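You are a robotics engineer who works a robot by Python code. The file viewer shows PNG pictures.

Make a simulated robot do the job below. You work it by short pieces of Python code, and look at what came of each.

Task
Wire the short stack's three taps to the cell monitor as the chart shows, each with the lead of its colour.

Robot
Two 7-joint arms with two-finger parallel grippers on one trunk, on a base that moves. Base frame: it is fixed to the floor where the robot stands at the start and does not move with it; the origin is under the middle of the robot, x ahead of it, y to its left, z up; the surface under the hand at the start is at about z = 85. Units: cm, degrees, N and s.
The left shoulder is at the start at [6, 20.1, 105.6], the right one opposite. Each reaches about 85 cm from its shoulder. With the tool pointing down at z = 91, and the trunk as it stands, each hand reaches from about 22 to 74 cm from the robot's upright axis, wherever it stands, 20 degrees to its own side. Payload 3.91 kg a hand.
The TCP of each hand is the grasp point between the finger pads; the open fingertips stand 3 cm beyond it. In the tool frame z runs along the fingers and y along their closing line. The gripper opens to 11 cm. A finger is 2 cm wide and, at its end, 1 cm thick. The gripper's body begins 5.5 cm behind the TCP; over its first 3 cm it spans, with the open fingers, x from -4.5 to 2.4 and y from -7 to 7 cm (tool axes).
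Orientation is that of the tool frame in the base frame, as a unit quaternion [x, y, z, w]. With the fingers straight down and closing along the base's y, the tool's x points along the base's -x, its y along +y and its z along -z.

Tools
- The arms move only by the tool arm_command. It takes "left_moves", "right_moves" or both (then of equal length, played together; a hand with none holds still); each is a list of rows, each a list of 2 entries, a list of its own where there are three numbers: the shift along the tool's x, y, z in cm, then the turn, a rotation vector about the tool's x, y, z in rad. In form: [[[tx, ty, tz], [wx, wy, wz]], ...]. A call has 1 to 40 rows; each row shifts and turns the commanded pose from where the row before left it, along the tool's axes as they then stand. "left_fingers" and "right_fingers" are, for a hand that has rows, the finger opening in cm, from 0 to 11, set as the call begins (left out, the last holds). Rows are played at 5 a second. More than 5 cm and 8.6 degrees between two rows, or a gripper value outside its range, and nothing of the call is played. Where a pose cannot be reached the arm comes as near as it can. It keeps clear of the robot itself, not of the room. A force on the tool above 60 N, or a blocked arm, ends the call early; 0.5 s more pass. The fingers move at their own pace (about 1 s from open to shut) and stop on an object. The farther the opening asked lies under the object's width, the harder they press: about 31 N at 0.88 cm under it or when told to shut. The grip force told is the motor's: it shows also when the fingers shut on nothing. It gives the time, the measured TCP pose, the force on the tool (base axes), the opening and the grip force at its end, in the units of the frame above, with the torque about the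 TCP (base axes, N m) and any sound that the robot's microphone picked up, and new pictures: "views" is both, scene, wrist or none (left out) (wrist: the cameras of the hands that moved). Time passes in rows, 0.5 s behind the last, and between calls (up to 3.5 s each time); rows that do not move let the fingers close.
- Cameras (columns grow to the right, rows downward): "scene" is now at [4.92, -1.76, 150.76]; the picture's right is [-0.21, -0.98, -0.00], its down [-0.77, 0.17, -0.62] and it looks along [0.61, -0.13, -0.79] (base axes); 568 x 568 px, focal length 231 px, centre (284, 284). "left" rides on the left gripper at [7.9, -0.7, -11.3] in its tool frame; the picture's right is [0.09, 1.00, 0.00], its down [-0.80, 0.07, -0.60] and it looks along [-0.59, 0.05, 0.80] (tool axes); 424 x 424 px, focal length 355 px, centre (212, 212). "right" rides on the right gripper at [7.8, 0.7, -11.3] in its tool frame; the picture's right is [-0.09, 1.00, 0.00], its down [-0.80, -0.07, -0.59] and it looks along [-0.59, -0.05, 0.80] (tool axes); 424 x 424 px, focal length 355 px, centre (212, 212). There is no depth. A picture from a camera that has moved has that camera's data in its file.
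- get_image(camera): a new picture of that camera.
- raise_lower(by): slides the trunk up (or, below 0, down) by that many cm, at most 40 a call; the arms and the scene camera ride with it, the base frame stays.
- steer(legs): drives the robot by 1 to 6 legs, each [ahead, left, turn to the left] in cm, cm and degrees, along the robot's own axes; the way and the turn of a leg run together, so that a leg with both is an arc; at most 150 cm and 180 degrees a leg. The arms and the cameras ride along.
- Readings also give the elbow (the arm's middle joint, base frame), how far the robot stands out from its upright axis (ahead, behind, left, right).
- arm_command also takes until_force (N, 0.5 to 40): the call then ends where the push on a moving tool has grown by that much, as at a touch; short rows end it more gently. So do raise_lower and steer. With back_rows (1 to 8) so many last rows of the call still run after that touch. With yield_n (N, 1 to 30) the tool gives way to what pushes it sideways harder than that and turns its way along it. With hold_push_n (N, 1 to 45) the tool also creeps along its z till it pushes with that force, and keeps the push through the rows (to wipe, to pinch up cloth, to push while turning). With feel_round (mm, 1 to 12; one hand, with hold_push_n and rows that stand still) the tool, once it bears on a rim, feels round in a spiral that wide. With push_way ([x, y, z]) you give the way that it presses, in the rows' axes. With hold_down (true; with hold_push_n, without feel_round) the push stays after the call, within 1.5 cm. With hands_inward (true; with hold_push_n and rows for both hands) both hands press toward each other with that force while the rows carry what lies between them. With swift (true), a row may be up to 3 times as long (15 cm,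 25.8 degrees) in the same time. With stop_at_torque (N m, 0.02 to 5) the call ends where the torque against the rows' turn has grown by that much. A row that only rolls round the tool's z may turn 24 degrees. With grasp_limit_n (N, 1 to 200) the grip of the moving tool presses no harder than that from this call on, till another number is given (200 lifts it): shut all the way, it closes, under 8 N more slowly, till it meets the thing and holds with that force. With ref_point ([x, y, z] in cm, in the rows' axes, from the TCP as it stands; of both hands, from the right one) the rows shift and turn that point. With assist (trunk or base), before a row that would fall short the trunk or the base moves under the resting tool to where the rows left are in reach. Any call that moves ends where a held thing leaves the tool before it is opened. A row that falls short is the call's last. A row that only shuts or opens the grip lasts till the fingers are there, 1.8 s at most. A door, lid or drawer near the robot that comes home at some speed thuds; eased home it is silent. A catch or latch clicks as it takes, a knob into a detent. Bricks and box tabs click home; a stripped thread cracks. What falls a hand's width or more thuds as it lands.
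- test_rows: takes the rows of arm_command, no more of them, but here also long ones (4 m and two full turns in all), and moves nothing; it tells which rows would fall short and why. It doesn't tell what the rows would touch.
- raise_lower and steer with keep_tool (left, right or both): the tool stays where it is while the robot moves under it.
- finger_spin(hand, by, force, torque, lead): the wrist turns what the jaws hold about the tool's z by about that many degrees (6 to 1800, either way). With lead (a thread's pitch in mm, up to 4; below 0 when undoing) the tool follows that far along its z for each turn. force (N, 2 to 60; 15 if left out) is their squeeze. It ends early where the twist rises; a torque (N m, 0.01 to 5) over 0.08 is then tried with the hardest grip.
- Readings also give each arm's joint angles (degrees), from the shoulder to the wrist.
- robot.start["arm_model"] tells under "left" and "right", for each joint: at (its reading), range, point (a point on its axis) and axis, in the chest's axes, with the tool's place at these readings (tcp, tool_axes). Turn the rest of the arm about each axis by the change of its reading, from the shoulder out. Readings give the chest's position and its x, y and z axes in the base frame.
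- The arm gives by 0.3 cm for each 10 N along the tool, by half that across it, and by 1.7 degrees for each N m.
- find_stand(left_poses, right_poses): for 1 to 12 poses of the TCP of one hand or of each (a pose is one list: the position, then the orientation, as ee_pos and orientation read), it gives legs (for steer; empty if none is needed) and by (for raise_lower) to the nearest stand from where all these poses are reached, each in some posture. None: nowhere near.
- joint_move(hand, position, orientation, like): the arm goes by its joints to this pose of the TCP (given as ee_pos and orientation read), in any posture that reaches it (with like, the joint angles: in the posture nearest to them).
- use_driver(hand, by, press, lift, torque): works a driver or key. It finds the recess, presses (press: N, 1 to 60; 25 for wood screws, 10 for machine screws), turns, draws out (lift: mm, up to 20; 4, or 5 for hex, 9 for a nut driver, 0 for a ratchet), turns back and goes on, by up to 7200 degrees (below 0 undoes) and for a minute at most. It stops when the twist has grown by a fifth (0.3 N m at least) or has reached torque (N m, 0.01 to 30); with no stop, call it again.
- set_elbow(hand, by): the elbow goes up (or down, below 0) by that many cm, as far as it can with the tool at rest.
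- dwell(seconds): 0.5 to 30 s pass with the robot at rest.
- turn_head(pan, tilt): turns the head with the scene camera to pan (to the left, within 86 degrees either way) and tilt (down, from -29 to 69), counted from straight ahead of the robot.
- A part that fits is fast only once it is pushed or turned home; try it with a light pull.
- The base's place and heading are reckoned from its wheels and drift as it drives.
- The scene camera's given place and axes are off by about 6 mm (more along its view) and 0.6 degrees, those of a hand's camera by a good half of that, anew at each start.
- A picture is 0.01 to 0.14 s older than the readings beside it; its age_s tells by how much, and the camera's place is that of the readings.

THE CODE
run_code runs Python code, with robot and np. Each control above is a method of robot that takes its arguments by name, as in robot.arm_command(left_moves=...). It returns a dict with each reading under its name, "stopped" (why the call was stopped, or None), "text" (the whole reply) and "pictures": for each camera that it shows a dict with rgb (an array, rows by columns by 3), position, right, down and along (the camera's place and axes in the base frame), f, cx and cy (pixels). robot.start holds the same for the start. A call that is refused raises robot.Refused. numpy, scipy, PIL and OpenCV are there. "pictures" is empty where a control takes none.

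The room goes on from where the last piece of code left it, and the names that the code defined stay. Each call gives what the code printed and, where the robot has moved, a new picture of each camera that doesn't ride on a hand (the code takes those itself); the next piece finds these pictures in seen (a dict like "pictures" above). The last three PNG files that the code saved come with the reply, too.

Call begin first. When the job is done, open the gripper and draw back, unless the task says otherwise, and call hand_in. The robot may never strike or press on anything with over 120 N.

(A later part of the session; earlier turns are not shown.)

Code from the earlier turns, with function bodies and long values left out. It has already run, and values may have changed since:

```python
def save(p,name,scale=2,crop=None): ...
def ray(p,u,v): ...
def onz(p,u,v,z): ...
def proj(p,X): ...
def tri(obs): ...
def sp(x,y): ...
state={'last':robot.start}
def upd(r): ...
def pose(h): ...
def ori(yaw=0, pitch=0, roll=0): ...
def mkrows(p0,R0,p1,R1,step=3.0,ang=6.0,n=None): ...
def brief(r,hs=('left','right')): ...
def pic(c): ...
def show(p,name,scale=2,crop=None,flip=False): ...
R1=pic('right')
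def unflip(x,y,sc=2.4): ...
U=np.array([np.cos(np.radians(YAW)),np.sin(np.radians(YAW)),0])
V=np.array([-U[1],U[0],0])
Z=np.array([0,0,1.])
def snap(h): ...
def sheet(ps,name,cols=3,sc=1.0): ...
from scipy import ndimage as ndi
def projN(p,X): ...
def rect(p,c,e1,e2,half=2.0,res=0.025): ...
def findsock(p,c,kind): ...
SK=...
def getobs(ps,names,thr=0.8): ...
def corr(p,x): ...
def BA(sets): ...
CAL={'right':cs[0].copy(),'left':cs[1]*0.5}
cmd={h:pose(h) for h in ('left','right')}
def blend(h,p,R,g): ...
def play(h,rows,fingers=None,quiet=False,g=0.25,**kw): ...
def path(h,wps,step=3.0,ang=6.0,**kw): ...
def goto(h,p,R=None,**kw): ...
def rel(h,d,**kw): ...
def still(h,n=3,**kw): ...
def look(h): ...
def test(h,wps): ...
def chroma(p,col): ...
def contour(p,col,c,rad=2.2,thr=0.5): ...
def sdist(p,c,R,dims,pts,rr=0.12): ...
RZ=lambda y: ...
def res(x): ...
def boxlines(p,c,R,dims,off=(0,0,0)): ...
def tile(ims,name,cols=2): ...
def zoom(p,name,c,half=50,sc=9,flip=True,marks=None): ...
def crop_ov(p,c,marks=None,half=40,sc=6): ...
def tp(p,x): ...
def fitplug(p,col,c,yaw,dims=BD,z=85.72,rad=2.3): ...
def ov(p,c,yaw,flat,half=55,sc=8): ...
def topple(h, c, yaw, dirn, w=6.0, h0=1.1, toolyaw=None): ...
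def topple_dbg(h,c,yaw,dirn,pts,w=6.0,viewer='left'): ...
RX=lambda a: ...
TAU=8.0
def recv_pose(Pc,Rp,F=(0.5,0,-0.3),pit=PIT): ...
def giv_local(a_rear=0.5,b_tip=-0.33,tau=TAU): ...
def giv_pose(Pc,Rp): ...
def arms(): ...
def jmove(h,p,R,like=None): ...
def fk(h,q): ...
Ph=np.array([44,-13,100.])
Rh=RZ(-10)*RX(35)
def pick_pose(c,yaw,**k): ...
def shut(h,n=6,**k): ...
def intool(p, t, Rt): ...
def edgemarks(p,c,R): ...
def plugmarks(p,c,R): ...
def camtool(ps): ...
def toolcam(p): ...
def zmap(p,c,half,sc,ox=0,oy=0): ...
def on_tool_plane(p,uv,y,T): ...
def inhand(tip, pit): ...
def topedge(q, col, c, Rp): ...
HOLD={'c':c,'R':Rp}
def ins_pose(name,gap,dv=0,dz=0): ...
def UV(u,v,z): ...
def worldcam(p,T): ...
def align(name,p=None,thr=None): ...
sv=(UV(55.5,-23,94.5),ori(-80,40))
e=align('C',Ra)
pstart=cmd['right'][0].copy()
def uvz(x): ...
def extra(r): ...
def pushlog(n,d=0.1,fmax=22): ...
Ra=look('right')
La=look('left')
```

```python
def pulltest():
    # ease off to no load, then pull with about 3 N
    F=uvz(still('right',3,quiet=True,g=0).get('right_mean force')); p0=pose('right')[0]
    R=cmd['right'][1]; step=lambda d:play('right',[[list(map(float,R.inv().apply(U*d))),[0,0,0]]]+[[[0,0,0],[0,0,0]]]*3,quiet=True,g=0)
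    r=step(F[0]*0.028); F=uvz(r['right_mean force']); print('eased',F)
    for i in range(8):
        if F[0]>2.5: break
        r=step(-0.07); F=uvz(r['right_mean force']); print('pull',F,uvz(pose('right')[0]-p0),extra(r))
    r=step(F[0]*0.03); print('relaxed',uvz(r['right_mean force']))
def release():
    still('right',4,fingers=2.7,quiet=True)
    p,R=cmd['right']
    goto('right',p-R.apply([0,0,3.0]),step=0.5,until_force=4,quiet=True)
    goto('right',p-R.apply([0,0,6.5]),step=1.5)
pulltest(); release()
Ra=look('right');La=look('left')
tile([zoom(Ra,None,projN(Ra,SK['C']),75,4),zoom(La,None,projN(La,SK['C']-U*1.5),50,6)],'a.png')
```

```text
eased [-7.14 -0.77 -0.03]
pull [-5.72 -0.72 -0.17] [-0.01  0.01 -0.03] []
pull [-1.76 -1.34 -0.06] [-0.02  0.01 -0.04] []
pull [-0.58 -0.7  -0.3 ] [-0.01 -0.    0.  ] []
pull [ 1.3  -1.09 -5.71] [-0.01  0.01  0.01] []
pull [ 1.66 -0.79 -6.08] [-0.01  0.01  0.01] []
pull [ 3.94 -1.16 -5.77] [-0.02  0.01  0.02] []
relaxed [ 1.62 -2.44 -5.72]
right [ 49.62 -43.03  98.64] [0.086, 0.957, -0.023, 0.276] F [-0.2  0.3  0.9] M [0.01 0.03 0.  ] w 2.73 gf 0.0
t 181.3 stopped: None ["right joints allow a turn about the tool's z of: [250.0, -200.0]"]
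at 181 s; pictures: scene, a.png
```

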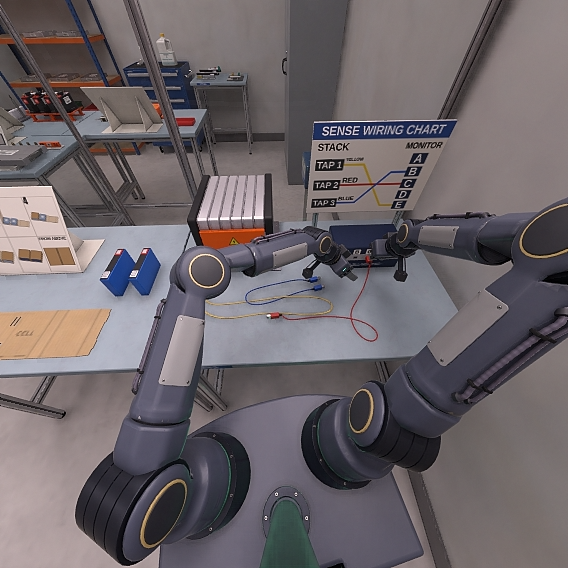

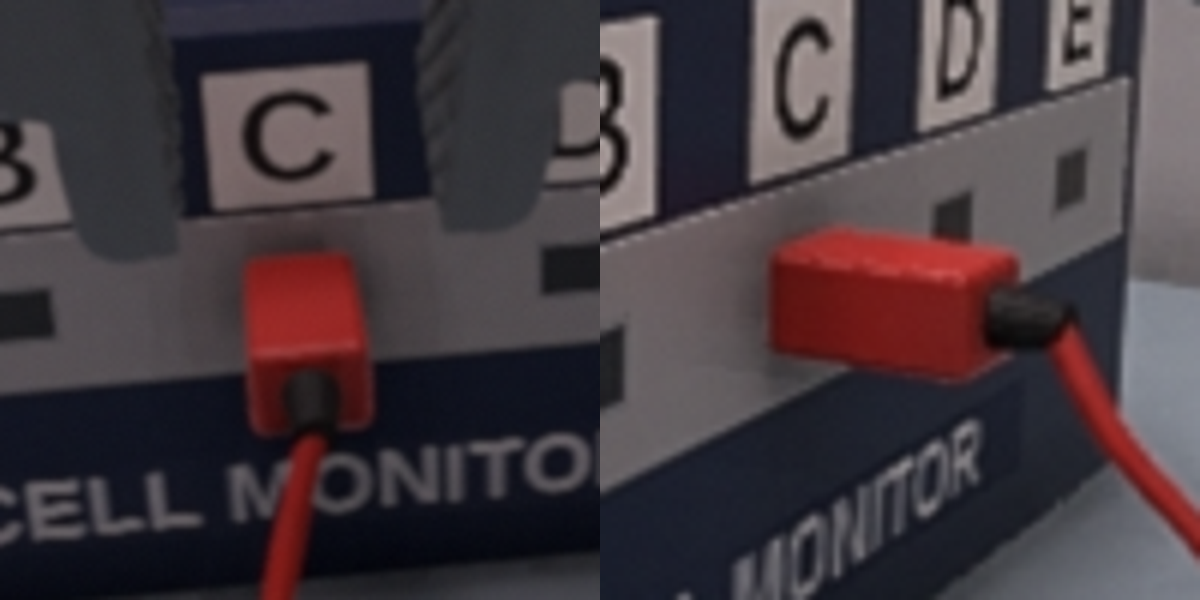

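```python
print(onz(R1,*unflip(208,1005),85), uvz(onz(R1,*unflip(208,1005),85)))
o,d=ray(corr(R1,CAL['right']),*unflip(168,765)); X=o+d*(63.08-o@U)/(d@U); print('monitor top left',uvz(X))
def park_right(): return goto('right',[41,-37,106],ori(-10,25),quiet=True)
park_right()
path('left',[(UV(53.5,-17,96),ori(-90,20)),(UV(54,-14.5,93),ori(-100,0))],fingers=3.6,step=2)
La=look('left')
b2,b2y=fitplug(La,'b',[51.0,-24.2],-100); b1,b1y=fitplug(La,'b',[54.8,-23.8],-100)
print(uvz(b2),uvz(b1))
show(La,'l.png',2,flip=True)
arms()
```

```text
[ 59.83 -31.83  85.  ] [ 64.45 -20.96  85.  ]
monitor top left [ 63.08 -21.71  95.99]
left [ 50.47 -23.79  92.96] [0.764, 0.645, 0.0, -0.003] F [-0.4  0.7 -1.7] M [0.02 0.   0.  ] w 3.57 gf 0.1
t 185.1 stopped: None ["left joints allow a turn about the tool's z of: [130.0, -220.0]"]
b [ 50.38 -23.92  85.72] -85.1 rms 0.92
b [ 54.38 -23.57  85.72] -84.8 rms 0.77
[ 53.76 -14.81  85.72] [ 57.65 -13.77  85.72]
left [-39.0, 84.0, 24.2, 29.2, -38.3, 85.6, -45.7] elbow [32.03, 1.53, 116.1]
right [20.7, -3.8, 4.2, 113.3, -21.6, 40.7, 1.6] elbow [3.72, -31.08, 137.12]
out [56.5, 28.7, 29.7, 42.5] chest [0.2, -0.23, 105.34] base [0.06, -0.07, 0.2]
at 185 s; pictures: scene, l.png
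```

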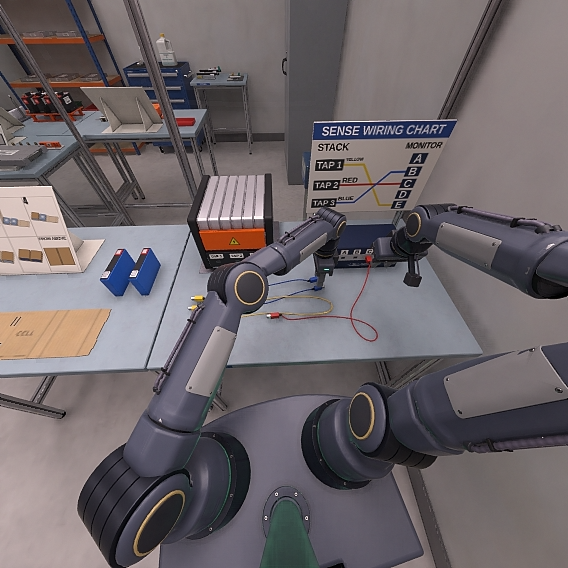

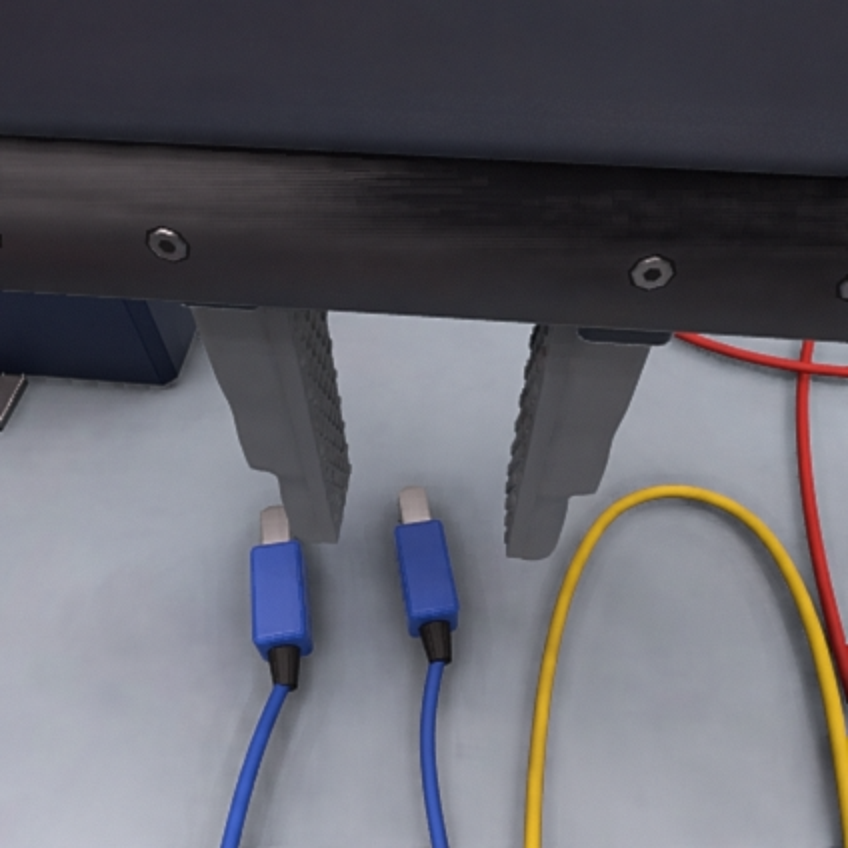

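```python
ZC=85.8
BD=[2.75,1.32,1.6]
for tau in (8,4,0):
    pp,pR=pick_pose(b2,b2y,tau=tau,b_tip=-0.37); print(tau,pp,np.linalg.norm(pp-pR.apply([0,0,20.5])-np.array([6,20.1,105.4]))); test('left',[(pp+Z*3,pR),(pp,pR)])
a=fk('left',[-39,84,24,2,-38,85,-45]); print(np.linalg.norm(a[2][5]-a[2][1]))
a=fk('left',state['last']['left_joint angles']); print(np.linalg.norm(a[2][5]-a[2][1]))
```

```text
8 [ 50.54 -25.81  88.19] 66.27137331675567
left hand would fall short: row 1, 2 (row 1: joint 4 at its end (1 is at the shoulder); short by 1.0 cm and 6.0 degrees; no clear posture reaches the last pose from here; it does with the base 0.0 cm ahead and -10.0 to the left; it does with the tool turned by [3.0, -30.0, -4.0] degrees about the base axes; with assist the robot looks for a place from which the rows are in reach)
4 [ 50.52 -25.61  88.28] 65.01039458147338
every row is in reach
0 [ 50.5  -25.41  88.36] 63.750351513668335
every row is in reach
64.99977443214871
62.91116485343905
at 185 s; pictures: scene
```

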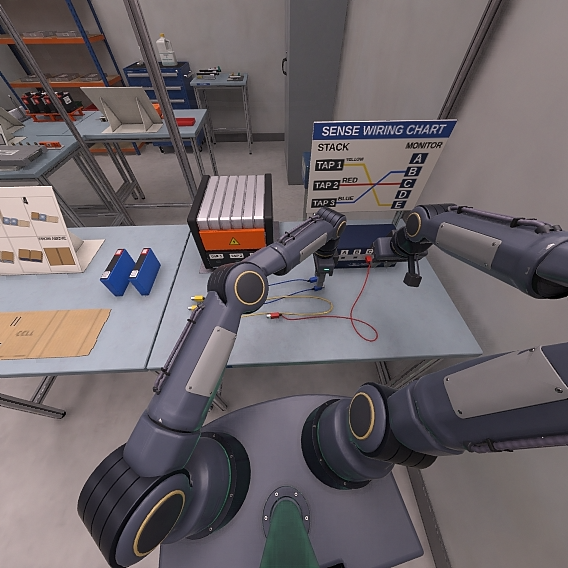

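```python
GIV={}
def pick(col,c,yaw,tau=8,w=3.0,b_tip=None):
    if b_tip is None: b_tip=-0.6+2*np.sin(np.radians(max(tau,0)))
    k=dict(tau=tau,b_tip=b_tip); GIV['k']=k; GIV['col']=col
    pp,pR=pick_pose(c,yaw,**k)
    goto('left',pp+Z*2.2,pR,fingers=w,quiet=True,step=1.5)
    p=look('left'); c,yaw=fitplug(p,col,c,yaw,dims=BD,z=ZC)
    q=worldcam(p,(p['cmd'][0],p['R'])); c,yaw=fitplug(q,col,c,yaw,dims=BD,z=ZC)
    im0=crop_ov(q,c,edgemarks(q,c,RZ(yaw)),70,3)
    pp,pR=pick_pose(c,yaw,**k)
    goto('left',pp+Z*1.8,pR,quiet=True)
    r=goto('left',pp,step=0.3,until_force=3)
    p=look('left'); q=toolcam(p); t,Rt=giv_local(**k); cc=Rt.inv().apply(-t)
    im1=crop_ov(q,cc,edgemarks(q,cc,Rt.inv()),70,3)
    GIV['ims']=[im0,im1]; tile(GIV['ims'],'a.png',2)
    return r
def grip_lift(dz=4):
    r=shut('left',7)
    rel('left',[0,0,dz],step=0.7)
    p=look('left'); q=toolcam(p); t,Rt=giv_local(**GIV['k']); cc=Rt.inv().apply(-t)
    tile(GIV['ims']+[crop_ov(q,cc,edgemarks(q,cc,Rt.inv()),70,3)],'a.png',3)
r=pick('b',b2,b2y,tau=0)
arms()
```

```text
b [ 50.42 -23.93  85.8 ] -86.1 rms 1.07
b [ 50.62 -23.95  85.8 ] -85.9 rms 1.07
left [ 50.65 -25.4   88.27] [0.68, 0.733, 0.002, -0.001] F [-0.2  0.4 -0.1] M [ 0.    0.   -0.04] w 2.97 gf 0.1
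t 189.4 stopped: None ["left joints allow a turn about the tool's z of: [140.0, -210.0]"]
left [-40.4, 91.1, 21.9, 23.0, -37.0, 83.5, -32.9] elbow [31.82, -0.54, 112.04]
right [20.7, -3.8, 4.2, 113.3, -21.6, 40.7, 1.7] elbow [3.72, -31.08, 137.12]
out [56.5, 28.7, 29.7, 42.5] chest [0.2, -0.24, 105.34] base [0.06, -0.07, 0.2]
at 189 s; pictures: scene, a.png
```

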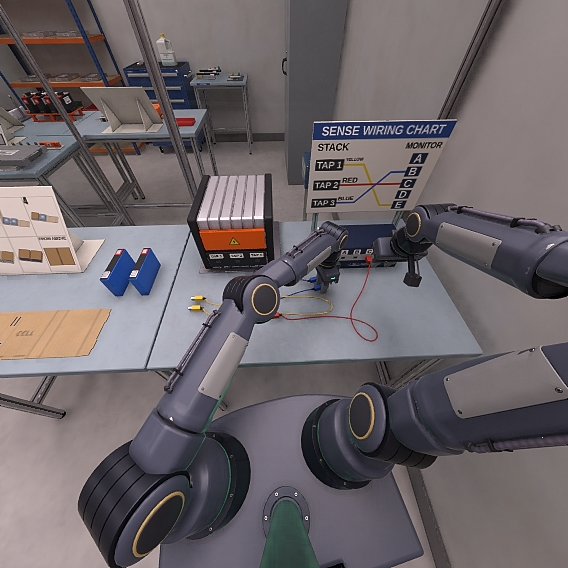

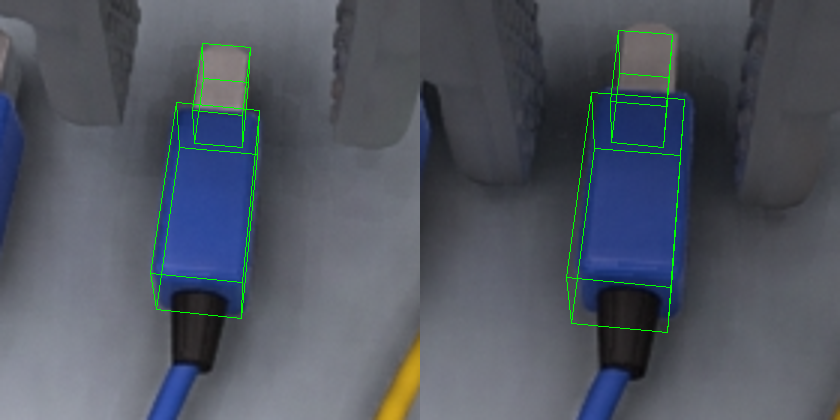

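```python
grip_lift()
def giv_pose2(Pc,Rp):
    t,Rt=giv_local(**GIV['k']); Rq=Rp*RX(-90); return Pc+Rq.apply(t),Rq*Rt
gp,gR=giv_pose2(Ph,Rh)
path('left',[(np.array([47,-18,98.]),ori(-50,0)),(np.array([45,-12,101.]),ori(-10,0)),(gp,gR)],step=2,ang=5)
arms()
rp,rR=recv_pose(Ph,Rh); pre=rp-rR.apply([0,0,7])
test('right',[(pre,rR),(rp,rR)])
```

```text
left [ 50.68 -25.4   88.28] [0.68, 0.733, 0.002, -0.003] F [-0.2  0.5 -0.3] M [ 0.03 -0.01 -0.03] w 1.3 gf 31.5
t 191.4 stopped: None ["left joints allow a turn about the tool's z of: [140.0, -210.0]"]
left [ 50.64 -25.39  92.25] [0.681, 0.732, 0.002, -0.003] F [0.4 0.  0.5] M [-0.01 -0.03 -0.02] w 1.3 gf 31.3
t 193.1 stopped: None ["left joints allow a turn about the tool's z of: [140.0, -210.0]"]
left [ 45.74 -11.29 101.17] [0.079, 0.884, -0.46, -0.037] F [0.6 0.4 0.4] M [0.   0.   0.01] w 1.3 gf 30.6
t 199.8 stopped: None ["left joints allow a turn about the tool's z of: [230.0, -200.0]"]
left [6.5, 52.5, 42.8, 91.2, 3.7, 39.8, 10.0] elbow [32.56, 30.07, 123.55]
right [20.7, -3.8, 4.1, 113.3, -21.5, 40.6, 1.5] elbow [3.72, -31.08, 137.12]
out [53.8, 28.7, 37.6, 42.4] chest [0.1, -0.09, 105.36] base [0.06, -0.07, 0.2]
every row is in reach
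at 200 s; pictures: scene, a.png
```

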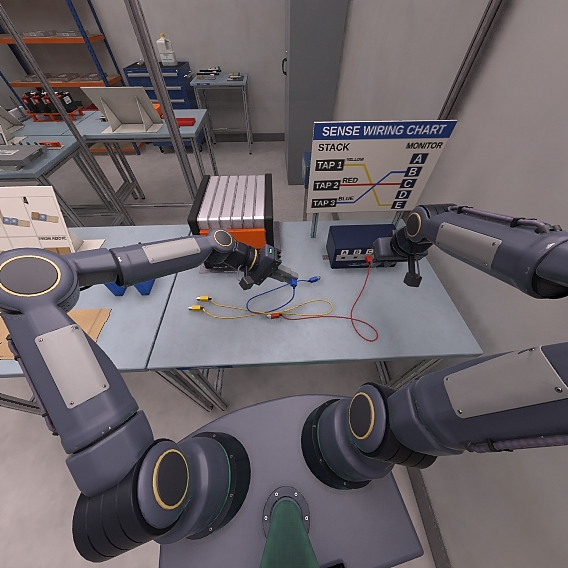

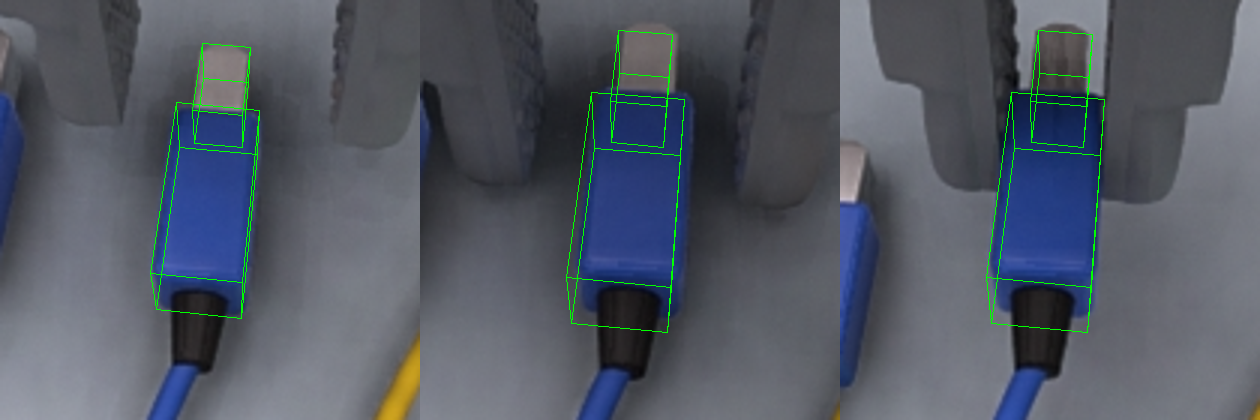

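```python
def lateral(q,col,c,Rp,a=0.0,s=0.66):
    ch=chroma(q,col); bs=np.arange(-1.4,1.4,0.005); out=[]
    for aa in (a-0.3,a,a+0.3):
        X=c+Rp.apply(np.stack([np.full_like(bs,aa),bs,np.full_like(bs,s)],1)); uv=projN(q,X)-0.5
        v=ndi.map_coordinates(ch,[uv[:,1],uv[:,0]],order=1); k=np.where(v>0.5*np.percentile(v,80))[0]
        out.append([bs[k.min()],bs[k.max()]])
    out=np.median(out,0); return out.mean(),out[1]-out[0]
def approach():
    goto('right',pre,rR,fingers=3.6,quiet=True)
    r=goto('right',rp-rR.apply([0,0,2.5]),step=0.7,until_force=3,quiet=True)
    if r['stopped']: return r
    r=goto('right',rp+Rh.apply([-0.05,-0.05,0]),step=0.35,until_force=3)
    if r['stopped']: return r
    p=look('right'); q=toolcam(p); Rp=rR.inv()*Rh; c=rR.inv().apply(Ph-rp)
    db,wd=lateral(q,GIV['col'],c,Rp,-0.6); print('lateral',db,wd)
    La=look('left')
    tile([zoom(q,None,projN(q,c),70,4,marks=plugmarks(q,c,Rp)),zoom(La,None,projN(La,Ph),70,4)],'a.png')
    GIV['db']=db
    return r
r=approach()
```

```text
right [ 41.96 -13.67 101.21] [0.159, 0.912, 0.264, 0.271] F [0.1 0.  0.4] M [ 0.03  0.   -0.01] w 3.58 gf 0.1
t 206.7 stopped: None ["right joints allow a turn about the tool's z of: [210.0, -260.0]"]
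lateral 0.15999999999996684 1.6799999999999642
at 207 s; pictures: scene, a.png
```

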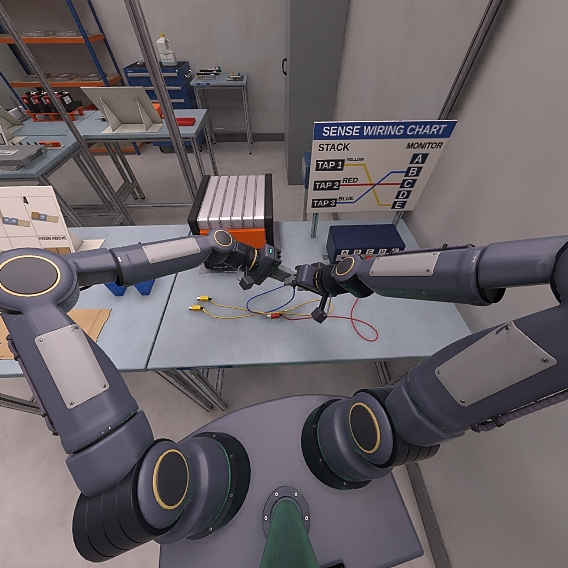

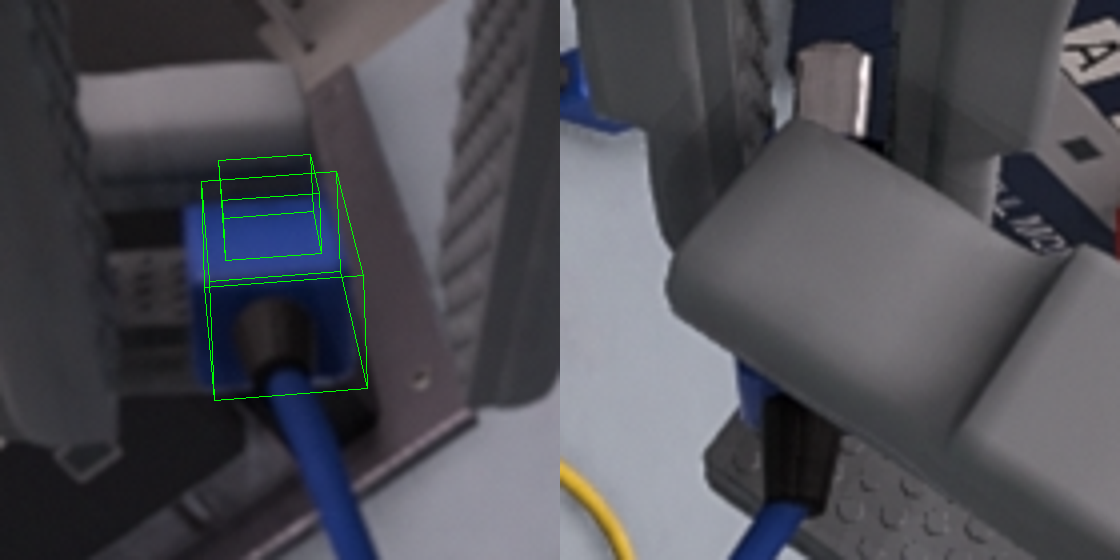

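```python
def take():
    rel('right',Rh.apply([0,GIV['db']-0.03,0]),quiet=True)
    r=still('right',3,fingers=2.1,quiet=True); print(r['right_contact_force'],r['left_contact_force'])
    r=shut('right',6); brief(r,('left',))
    if not(1.5<r['right_grip_width']<1.68): print('ODD WIDTH'); return
    still('left',4,fingers=4.0,quiet=True)
    goto('left',gp+Rh.apply([1.0,3.0,0]),step=0.7,until_force=4)
    Ra=look('right');La=look('left'); GIV['Ra'],GIV['La']=Ra,La
    GIV['m']=zoom(La,'l.png',projN(La,Ph),75,7)
take()
```

```text
[0.6, -0.8, 0.0] [0.5, 0.1, -0.3]
right [ 42.02 -13.67 101.42] [0.158, 0.912, 0.264, 0.272] F [0.2 0.  0.1] M [-0.04  0.    0.01] w 1.59 gf 31.4
t 210.4 stopped: None ["right joints allow a turn about the tool's z of: [210.0, -260.0]"]
left [ 45.73 -11.29 101.18] [0.079, 0.884, -0.46, -0.037] F [ 0.1 -0.1 -0.5] M [ 0.03 -0.04 -0.02] w 1.3 gf 30.9
t 210.4 stopped: None ["right joints allow a turn about the tool's z of: [210.0, -260.0]"]
left [ 47.13  -8.98 103.02] [0.079, 0.884, -0.46, -0.038] F [ 0.1  0.3 -0.3] M [ 0.01 -0.04  0.  ] w 4.01 gf 0.0
t 213.7 stopped: None ["left joints allow a turn about the tool's z of: [230.0, -190.0]"]
at 214 s; pictures: scene, l.png
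```

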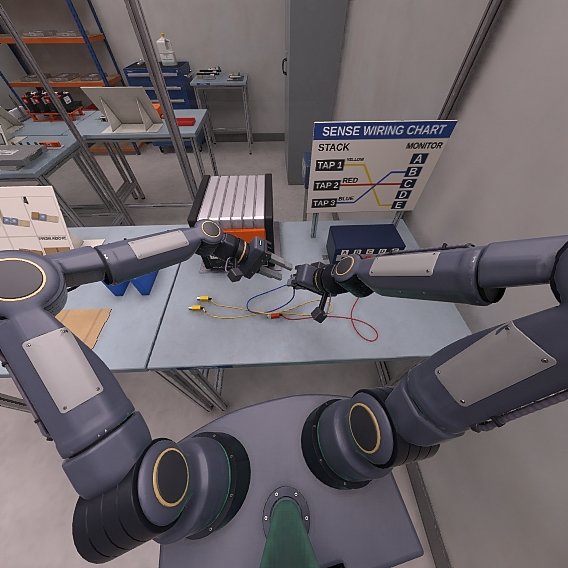

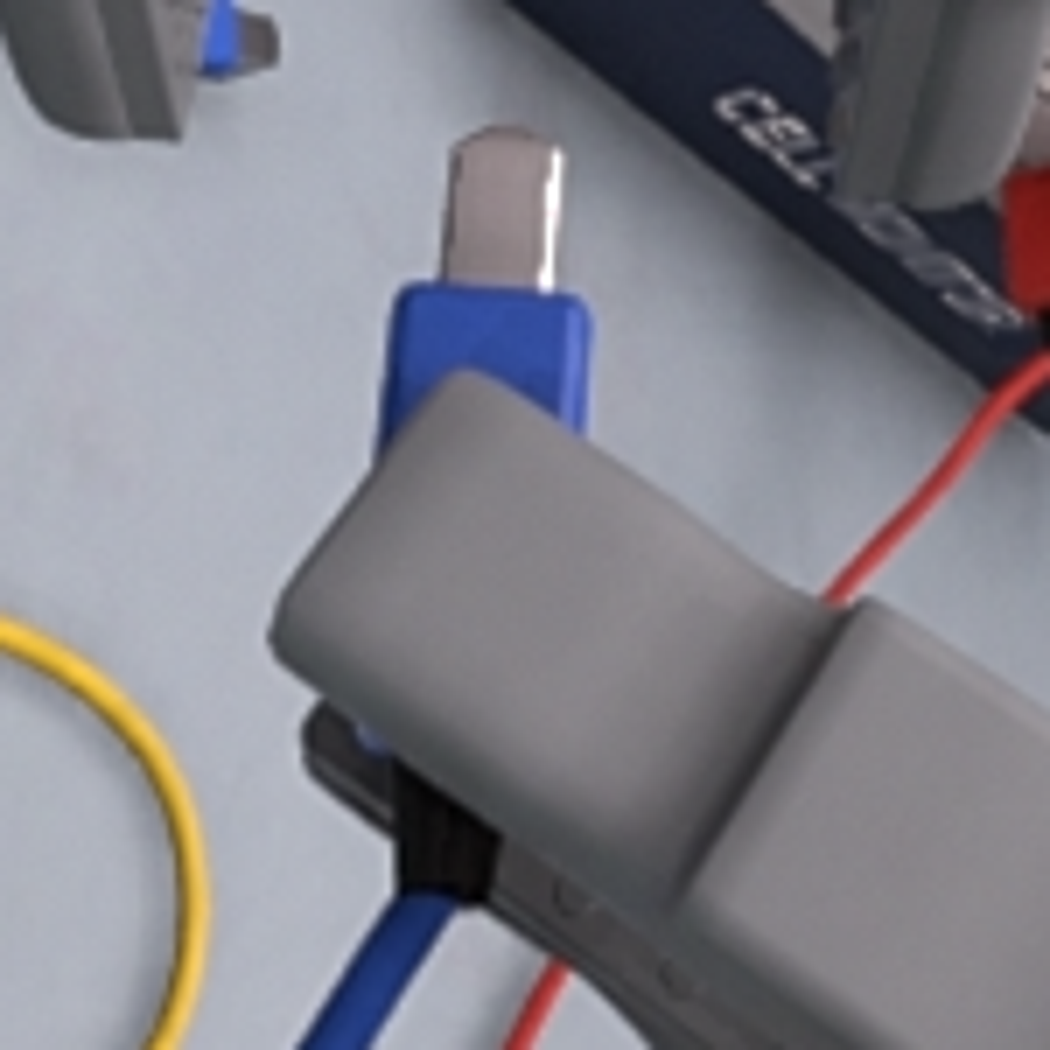

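```python
def measure(tip_px,root_px,rel_px):
    Ra,La,m=GIV['Ra'],GIV['La'],GIV['m']; T=(Ra['tcp'],Ra['R'])
    tip=on_tool_plane(La,m(*tip_px),0.585,T); root=on_tool_plane(La,m(*root_px),0.585,T); rl=on_tool_plane(La,m(*rel_px),0,T)
    ax=(tip+root)/2-rl; pit=np.degrees(np.arctan2(ax[2],-ax[0]))
    c,Rp=inhand(tip,pit); q=toolcam(Ra)
    ds=topedge(q,GIV['col'],c,Rp); c=c+Rp.apply([0,0,ds])
    db,wd=lateral(q,GIV['col'],c,Rp,0.6); c=c+Rp.apply([0,0.05,0])
    print('pitch',round(pit,1),'c',c,'ds',round(ds,2),'db',round(db,2),round(wd,2))
    HOLD['c'],HOLD['R']=c,Rp
    zoom(q,'a.png',projN(q,c),50,6,marks=plugmarks(q,c,Rp))
measure((507,128),(496,287),(448,835))
goto('left',gp+Rh.apply([2,9,0]),quiet=True)
p5,R5=ins_pose('B',6); p2,_=ins_pose('B',2)
path('right',[(np.array([45,-26,99.]),ori(-10,30)),(p5+Z*1.5,R5),(p2,R5)],step=1.5,ang=5)
Ra=look('right');show(Ra,'r.png',2,flip=True); e=align('B',Ra)
```

```text
pitch 30.4 c [-0.82  0.05  2.53] ds 0.26 db 0.05 1.71
right [ 50.6  -38.76  93.02] [0.084, 0.961, -0.022, 0.263] F [ 0.5 -0.4 -0.2] M [ 0.02 -0.02  0.  ] w 1.59 gf 31.0
t 219.5 stopped: None ["right joints allow a turn about the tool's z of: [250.0, -210.0]"]
A 0.99 B 0.96 C 0.52 D 0.99 | shift [ 0.01 -0.05 -0.05] tip-socket (u,v,z) [-1.96 -0.04 -0.04] axis [ 0.11 -0.19  0.04]
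at 219 s; pictures: scene, a.png, r.png
```

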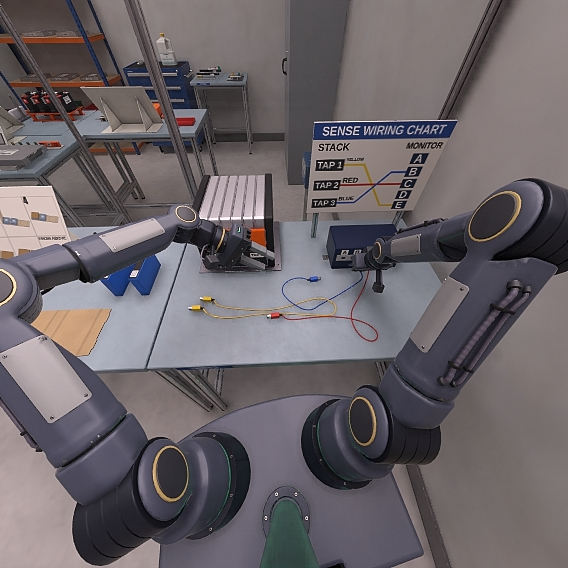

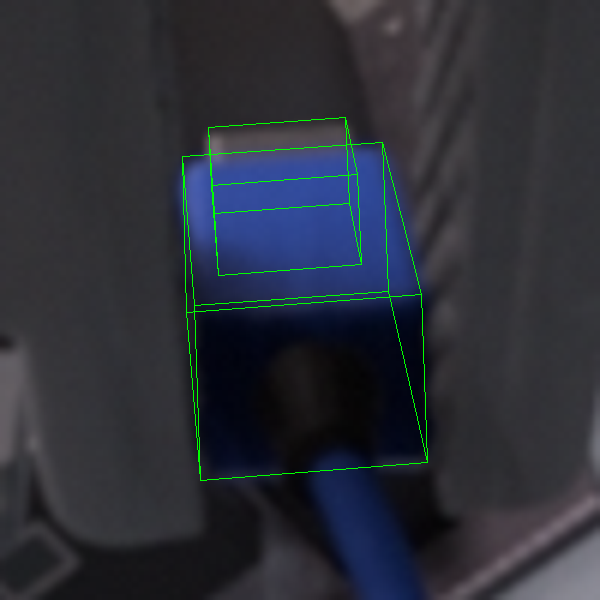

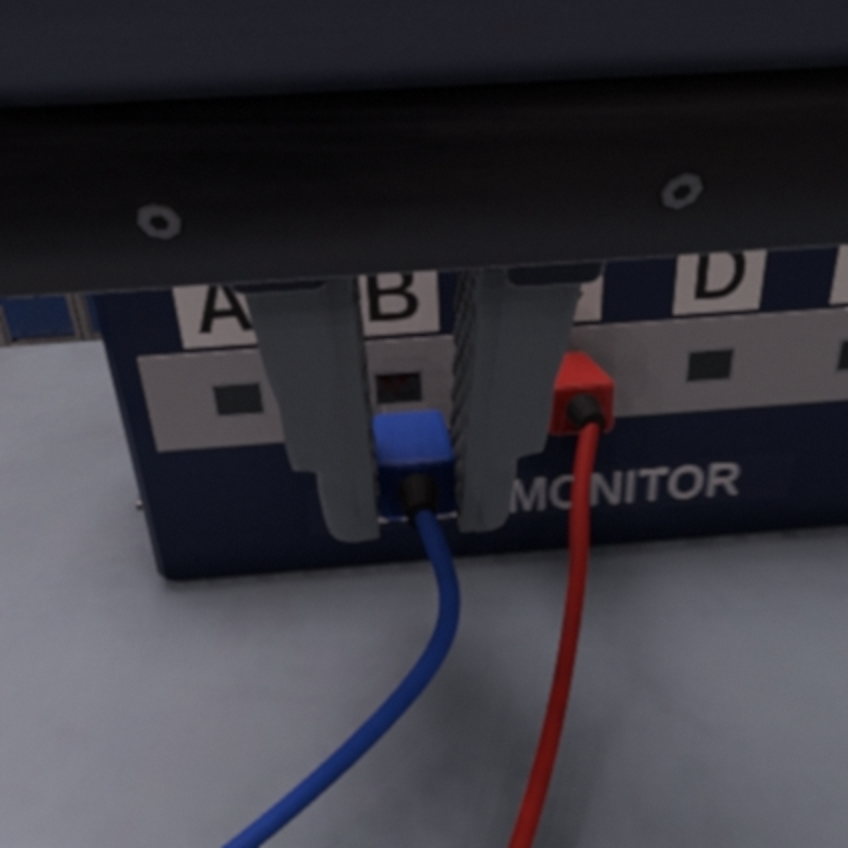

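```python
def close_in(name,e,gap=0.9):
    rel('right',U*(-gap-e[0])-V*e[1]-Z*(e[2]+0.02),step=0.4,until_force=4,quiet=True,g=0)
    p=look('right'); e=align(name,p); return e,p
def first_push(name,e):
    global pstart
    rel('right',-V*e[1]-Z*(e[2]+0.02),quiet=True,g=0)
    pstart=cmd['right'][0].copy()-U*e[0]   # tool position with the tip at the face
    r=rel('right',U*(-e[0]+1.35),step=0.1,until_force=7,quiet=True,g=0)
    d=(pose('right')[0]-pstart)@U; print('depth',round(d,2),uvz(pose('right')[0]-pstart),uvz(r['right_contact_force']),extra(r)); return d
e,p0=close_in('B',e)
d=first_push('B',e)
Ra=look('right')
tile([zoom(p0,None,projN(p0,SK['B']),50,6),zoom(Ra,None,projN(Ra,SK['B']),50,6)],'a.png')
```

```text
A 0.99 B 0.72 C 0.47 D 0.99 | shift [ 0.02  0.04 -0.02] tip-socket (u,v,z) [-0.89  0.09  0.01] axis [ 0.11 -0.19  0.04]
right [ 53.24 -39.1   93.25] [0.081, 0.962, -0.019, 0.26] F [ 0.   0.6 -0.9] M [ 0.01 -0.01  0.  ] w 1.59 gf 31.3
t 225.7 stopped: stopped in row 21 (right hand): the force on the tool changed by as much as was asked; the commanded pose now lies on the row's line, as far along as the tool got ["right joints allow a turn about the tool's z of: [240.0, -210.0]", "stopped in row 21 (right hand): the force on the tool changed by as much as was asked; the commanded pose now lies on the row's line, as far along as the tool got"]
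depth 0.78 [0.78 0.18 0.25] [-0.1   0.59 -0.9 ] ["stopped in row 21 (right hand): the force on the tool changed by as much as was asked; the commanded pose now lies on the row's line, as far along as the tool got"]
at 226 s; pictures: scene, a.png
```

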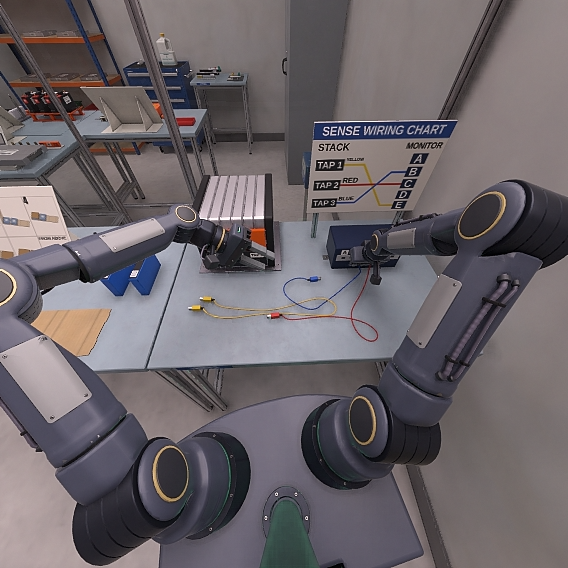

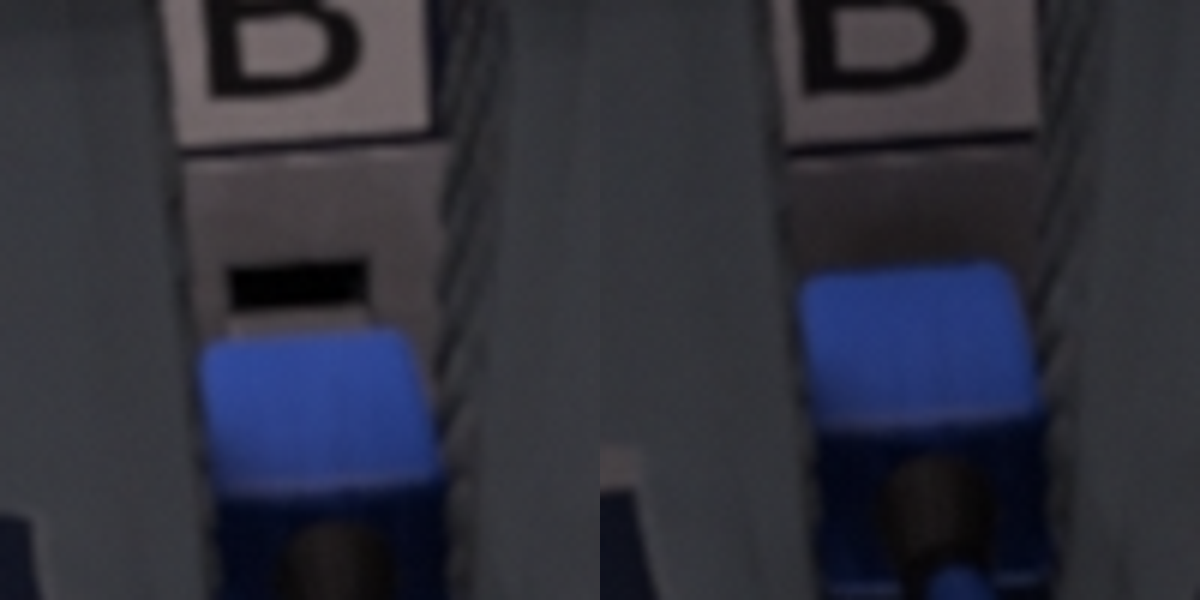

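```python
def home(nmax=16,fmax=24):
    snapped=False
    for i in range(nmax):
        R=cmd['right'][1]
        r=play('right',[[list(map(float,R.inv().apply(U*0.1))),[0,0,0]]]+[[[0,0,0],[0,0,0]]]*2,quiet=True,g=0)
        F=uvz(r.get('right_mean force',r['right_contact_force'])); ex=extra(r)
        print('pos',uvz(pose('right')[0]-pstart),'F',F,ex)
        if any('heard' in x for x in ex): snapped=True
        if abs(F[0])>fmax or r['stopped'] or (snapped and F[0]<-14.5) or np.hypot(F[1],F[2])>12: break
    return snapped
ok=home()
Ra=look('right'); zoom(Ra,'a.png',projN(Ra,SK['B']),50,6)
```

```text
pos [0.78 0.16 0.25] F [-2.5   2.23  2.18] []
pos [0.78 0.17 0.25] F [-4.63  3.05  0.35] []
pos [0.78 0.18 0.25] F [-7.44  2.52  2.82] []
pos [0.83 0.18 0.25] F [-9.02  2.89  3.93] []
pos [0.82 0.16 0.08] F [-9.63  2.77  2.27] []
pos [0.87 0.16 0.07] F [-11.57   2.77   3.46] []
pos [1.14 0.11 0.11] F [-11.19   2.78   3.45] []
pos [1.17 0.12 0.11] F [-9.56  2.95  3.65] ['heard: snap']
pos [1.38 0.04 0.14] F [-9.39  1.82  3.37] []
pos [1.39 0.04 0.15] F [-12.53   2.85   4.33] []
pos [1.39 0.04 0.15] F [-12.64   2.75   4.31] []
pos [1.4  0.04 0.17] F [-16.24   3.85   4.79] []
at 234 s; pictures: scene, a.png
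```

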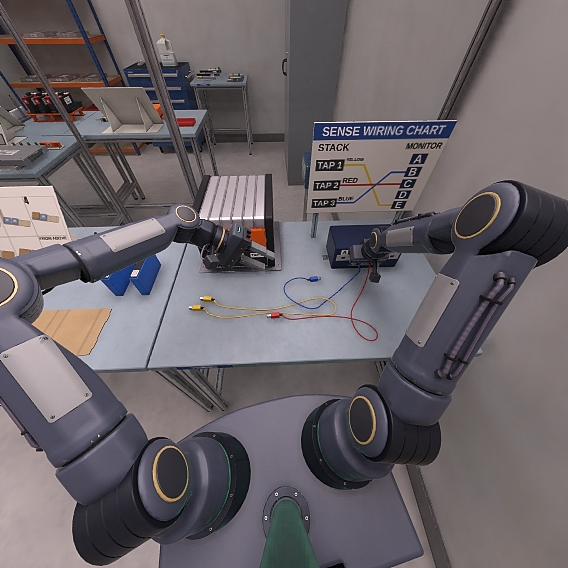

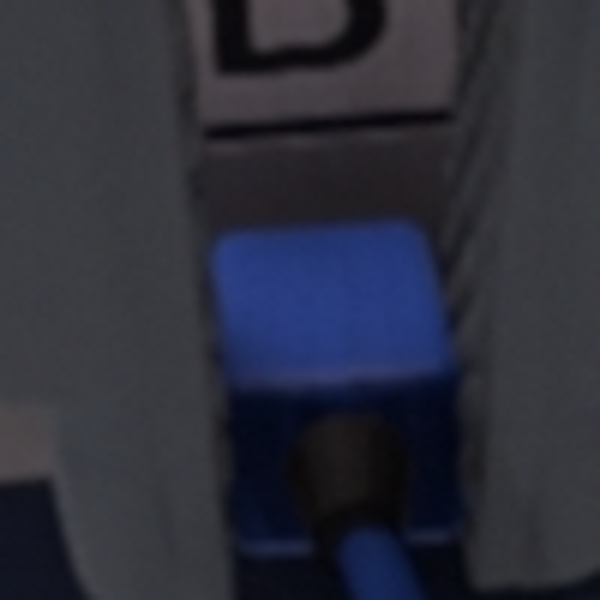

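```python
pulltest(); release()
Ra=look('right'); show(Ra,'r.png',2,flip=True)
park_right()
path('left',[(np.array([46,-10,101.]),ori(-30,10)),(np.array([52.5,-22,94.]),ori(-90,15))],fingers=3.2,step=2)
La=look('left'); b1,b1y=fitplug(La,'b',[54.4,-23.6],-85,dims=BD,z=ZC)
show(La,'l.png',2,flip=True); arms()
```

```text
eased [-8.36  2.    3.53]
pull [-5.1   1.19  0.68] [-0.01  0.01 -0.03] []
pull [-3.07  1.85  0.9 ] [-0.01 -0.   -0.03] []
pull [-0.27  2.26 -0.1 ] [-0.02 -0.   -0.04] []
pull [1.3  2.51 0.2 ] [-0.02 -0.   -0.05] []
pull [4.31 2.26 0.27] [-0.03 -0.01 -0.05] []
relaxed [2.23 2.75 0.16]
right [ 50.34 -38.68  98.79] [0.08, 0.961, -0.022, 0.263] F [ 0.1 -0.1 -0.8] M [0.02 0.03 0.01] w 2.7 gf 0.1
t 245.2 stopped: None ["right joints allow a turn about the tool's z of: [240.0, -200.0]"]
left [ 52.53 -22.06  93.95] [0.701, 0.701, -0.091, 0.092] F [0.4 0.3 0. ] M [-0.01 -0.01 -0.01] w 3.2 gf 0.0
t 251.8 stopped: None ["left joints allow a turn about the tool's z of: [140.0, -230.0]"]
b [ 54.59 -23.64  85.8 ] -94.4 rms 0.96
left [-27.2, 75.5, 32.4, 46.6, -38.4, 69.1, -36.0] elbow [34.96, 9.29, 118.57]
right [6.7, -3.5, -9.5, 113.4, -23.0, 40.7, 3.1] elbow [3.89, -31.23, 137.34]
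out [58.1, 28.7, 29.4, 42.5] chest [0.17, -0.06, 105.45] base [0.06, -0.07, 0.2]
at 252 s; pictures: scene, r.png, l.png
```

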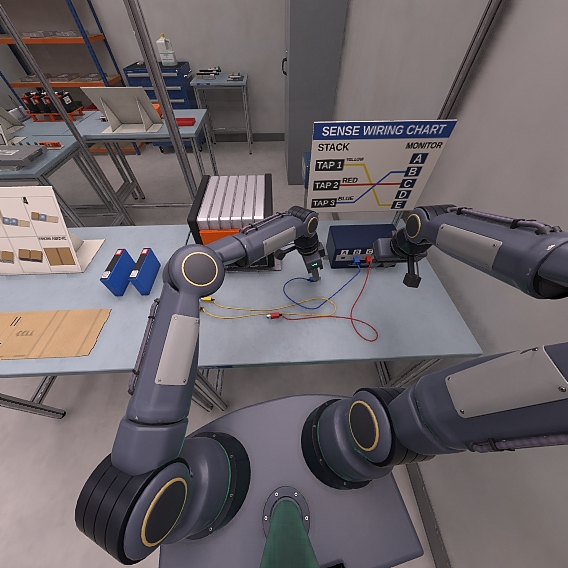

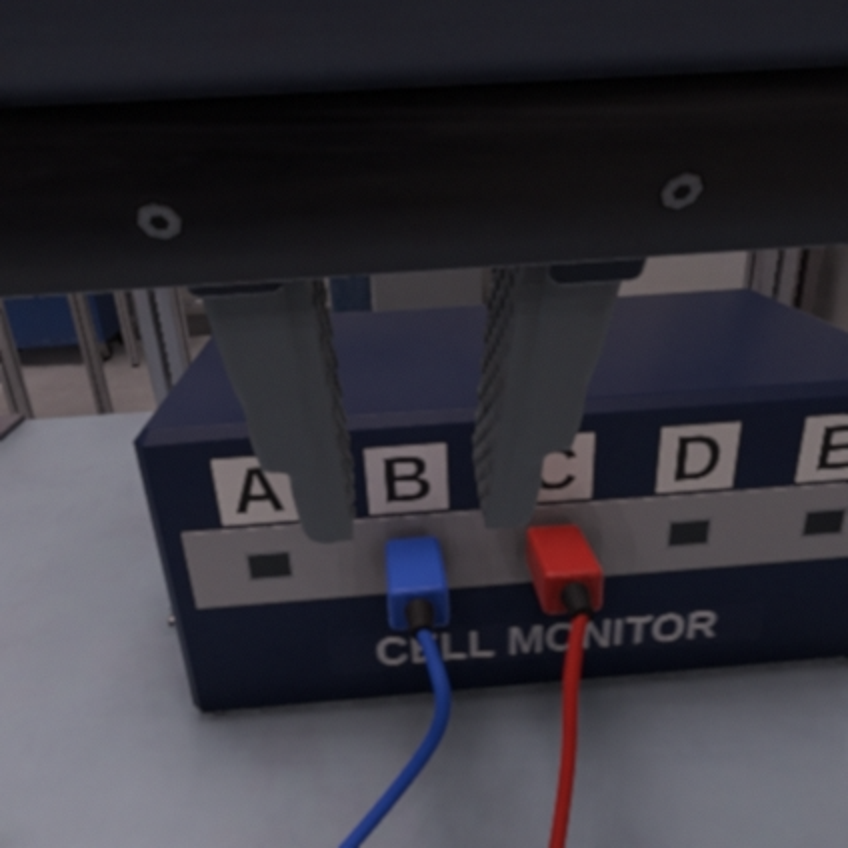

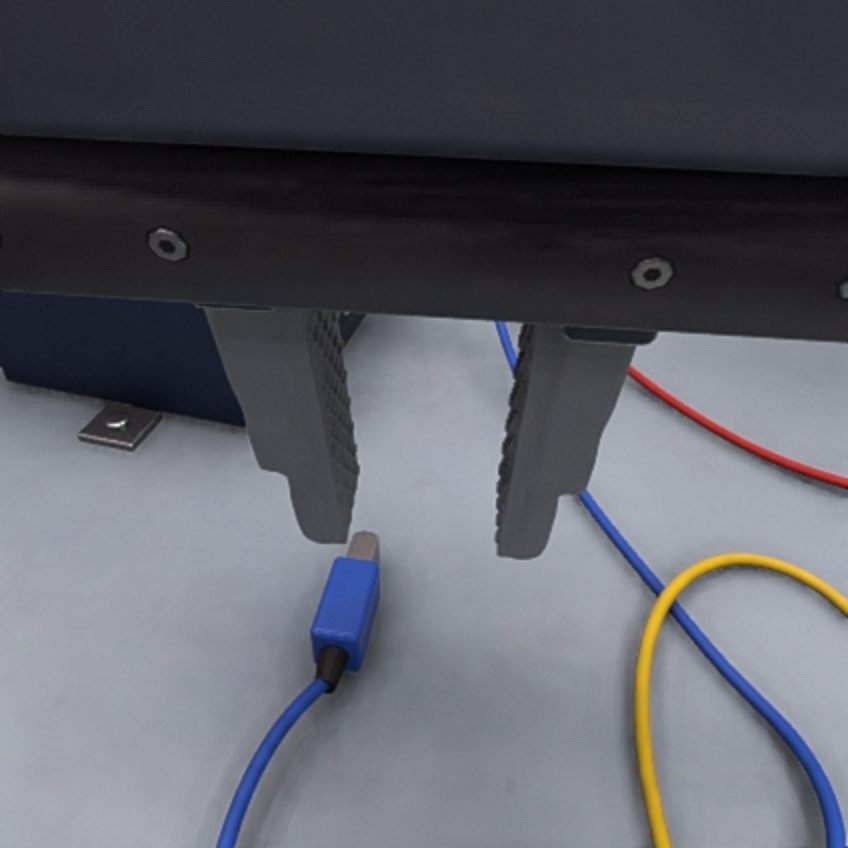

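```python
def giv_local(a_rear=0.5,b_tip=-0.33,tau=TAU):
    Rt=ori(0,-tau); t=np.array([a_rear,0,b_tip])-Rt.apply([1,0,2.93])
    return t,Rt
k=dict(a_rear=-0.9,b_tip=-0.6,tau=-18)
pp,pR=pick_pose(b1,b1y,**k); test('left',[(pp+Z*2.5,pR),(pp,pR)])
goto('left',pp+Z*2.5,pR,quiet=True,step=1.5)
r=goto('left',pp,step=0.3,until_force=3)
La=look('left'); zoom(La,'a.png',projN(La,b1),70,5)
if not r['stopped']:
    shut('left',7)
    rel('left',[0,0,1.2],step=0.5,quiet=True)
    p2,R2_=pick_pose([51,-17.0],-85,**k)
    goto('left',p2+Z*1.2,R2_,step=1.0,quiet=True)
    goto('left',p2+Z*0.02,step=0.2,until_force=3)
    still('left',4,fingers=3.2,quiet=True)
    rel('left',[0,0,4],step=1.0,quiet=True)
    La=look('left'); b1,b1y=fitplug(La,'b',[51,-17],-85,dims=BD,z=ZC); show(La,'l.png',2,flip=True)
```

```text
every row is in reach
left [ 54.75 -22.84  88.36] [0.724, 0.672, -0.113, 0.107] F [0.9 0.7 0.9] M [ 0.   -0.02 -0.01] w 3.2 gf 0.0
t 255.2 stopped: None ["left joints allow a turn about the tool's z of: [130.0, -230.0]"]
left [ 54.77 -22.83  88.35] [0.724, 0.672, -0.113, 0.106] F [0.3 0.  0.8] M [ 0.01 -0.01  0.  ] w 1.28 gf 30.9
t 257.4 stopped: None ["left joints allow a turn about the tool's z of: [130.0, -230.0]"]
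left [ 50.87 -16.21  88.25] [0.669, 0.727, -0.103, 0.116] F [-0.6  0.1 -0.7] M [0.01 0.03 0.03] w 1.28 gf 30.9
t 261.9 stopped: None ["left joints allow a turn about the tool's z of: [150.0, -250.0]"]
b [ 51.04 -17.15  85.8 ] -86.6 rms 1.31
at 265 s; pictures: scene, a.png, l.png
```

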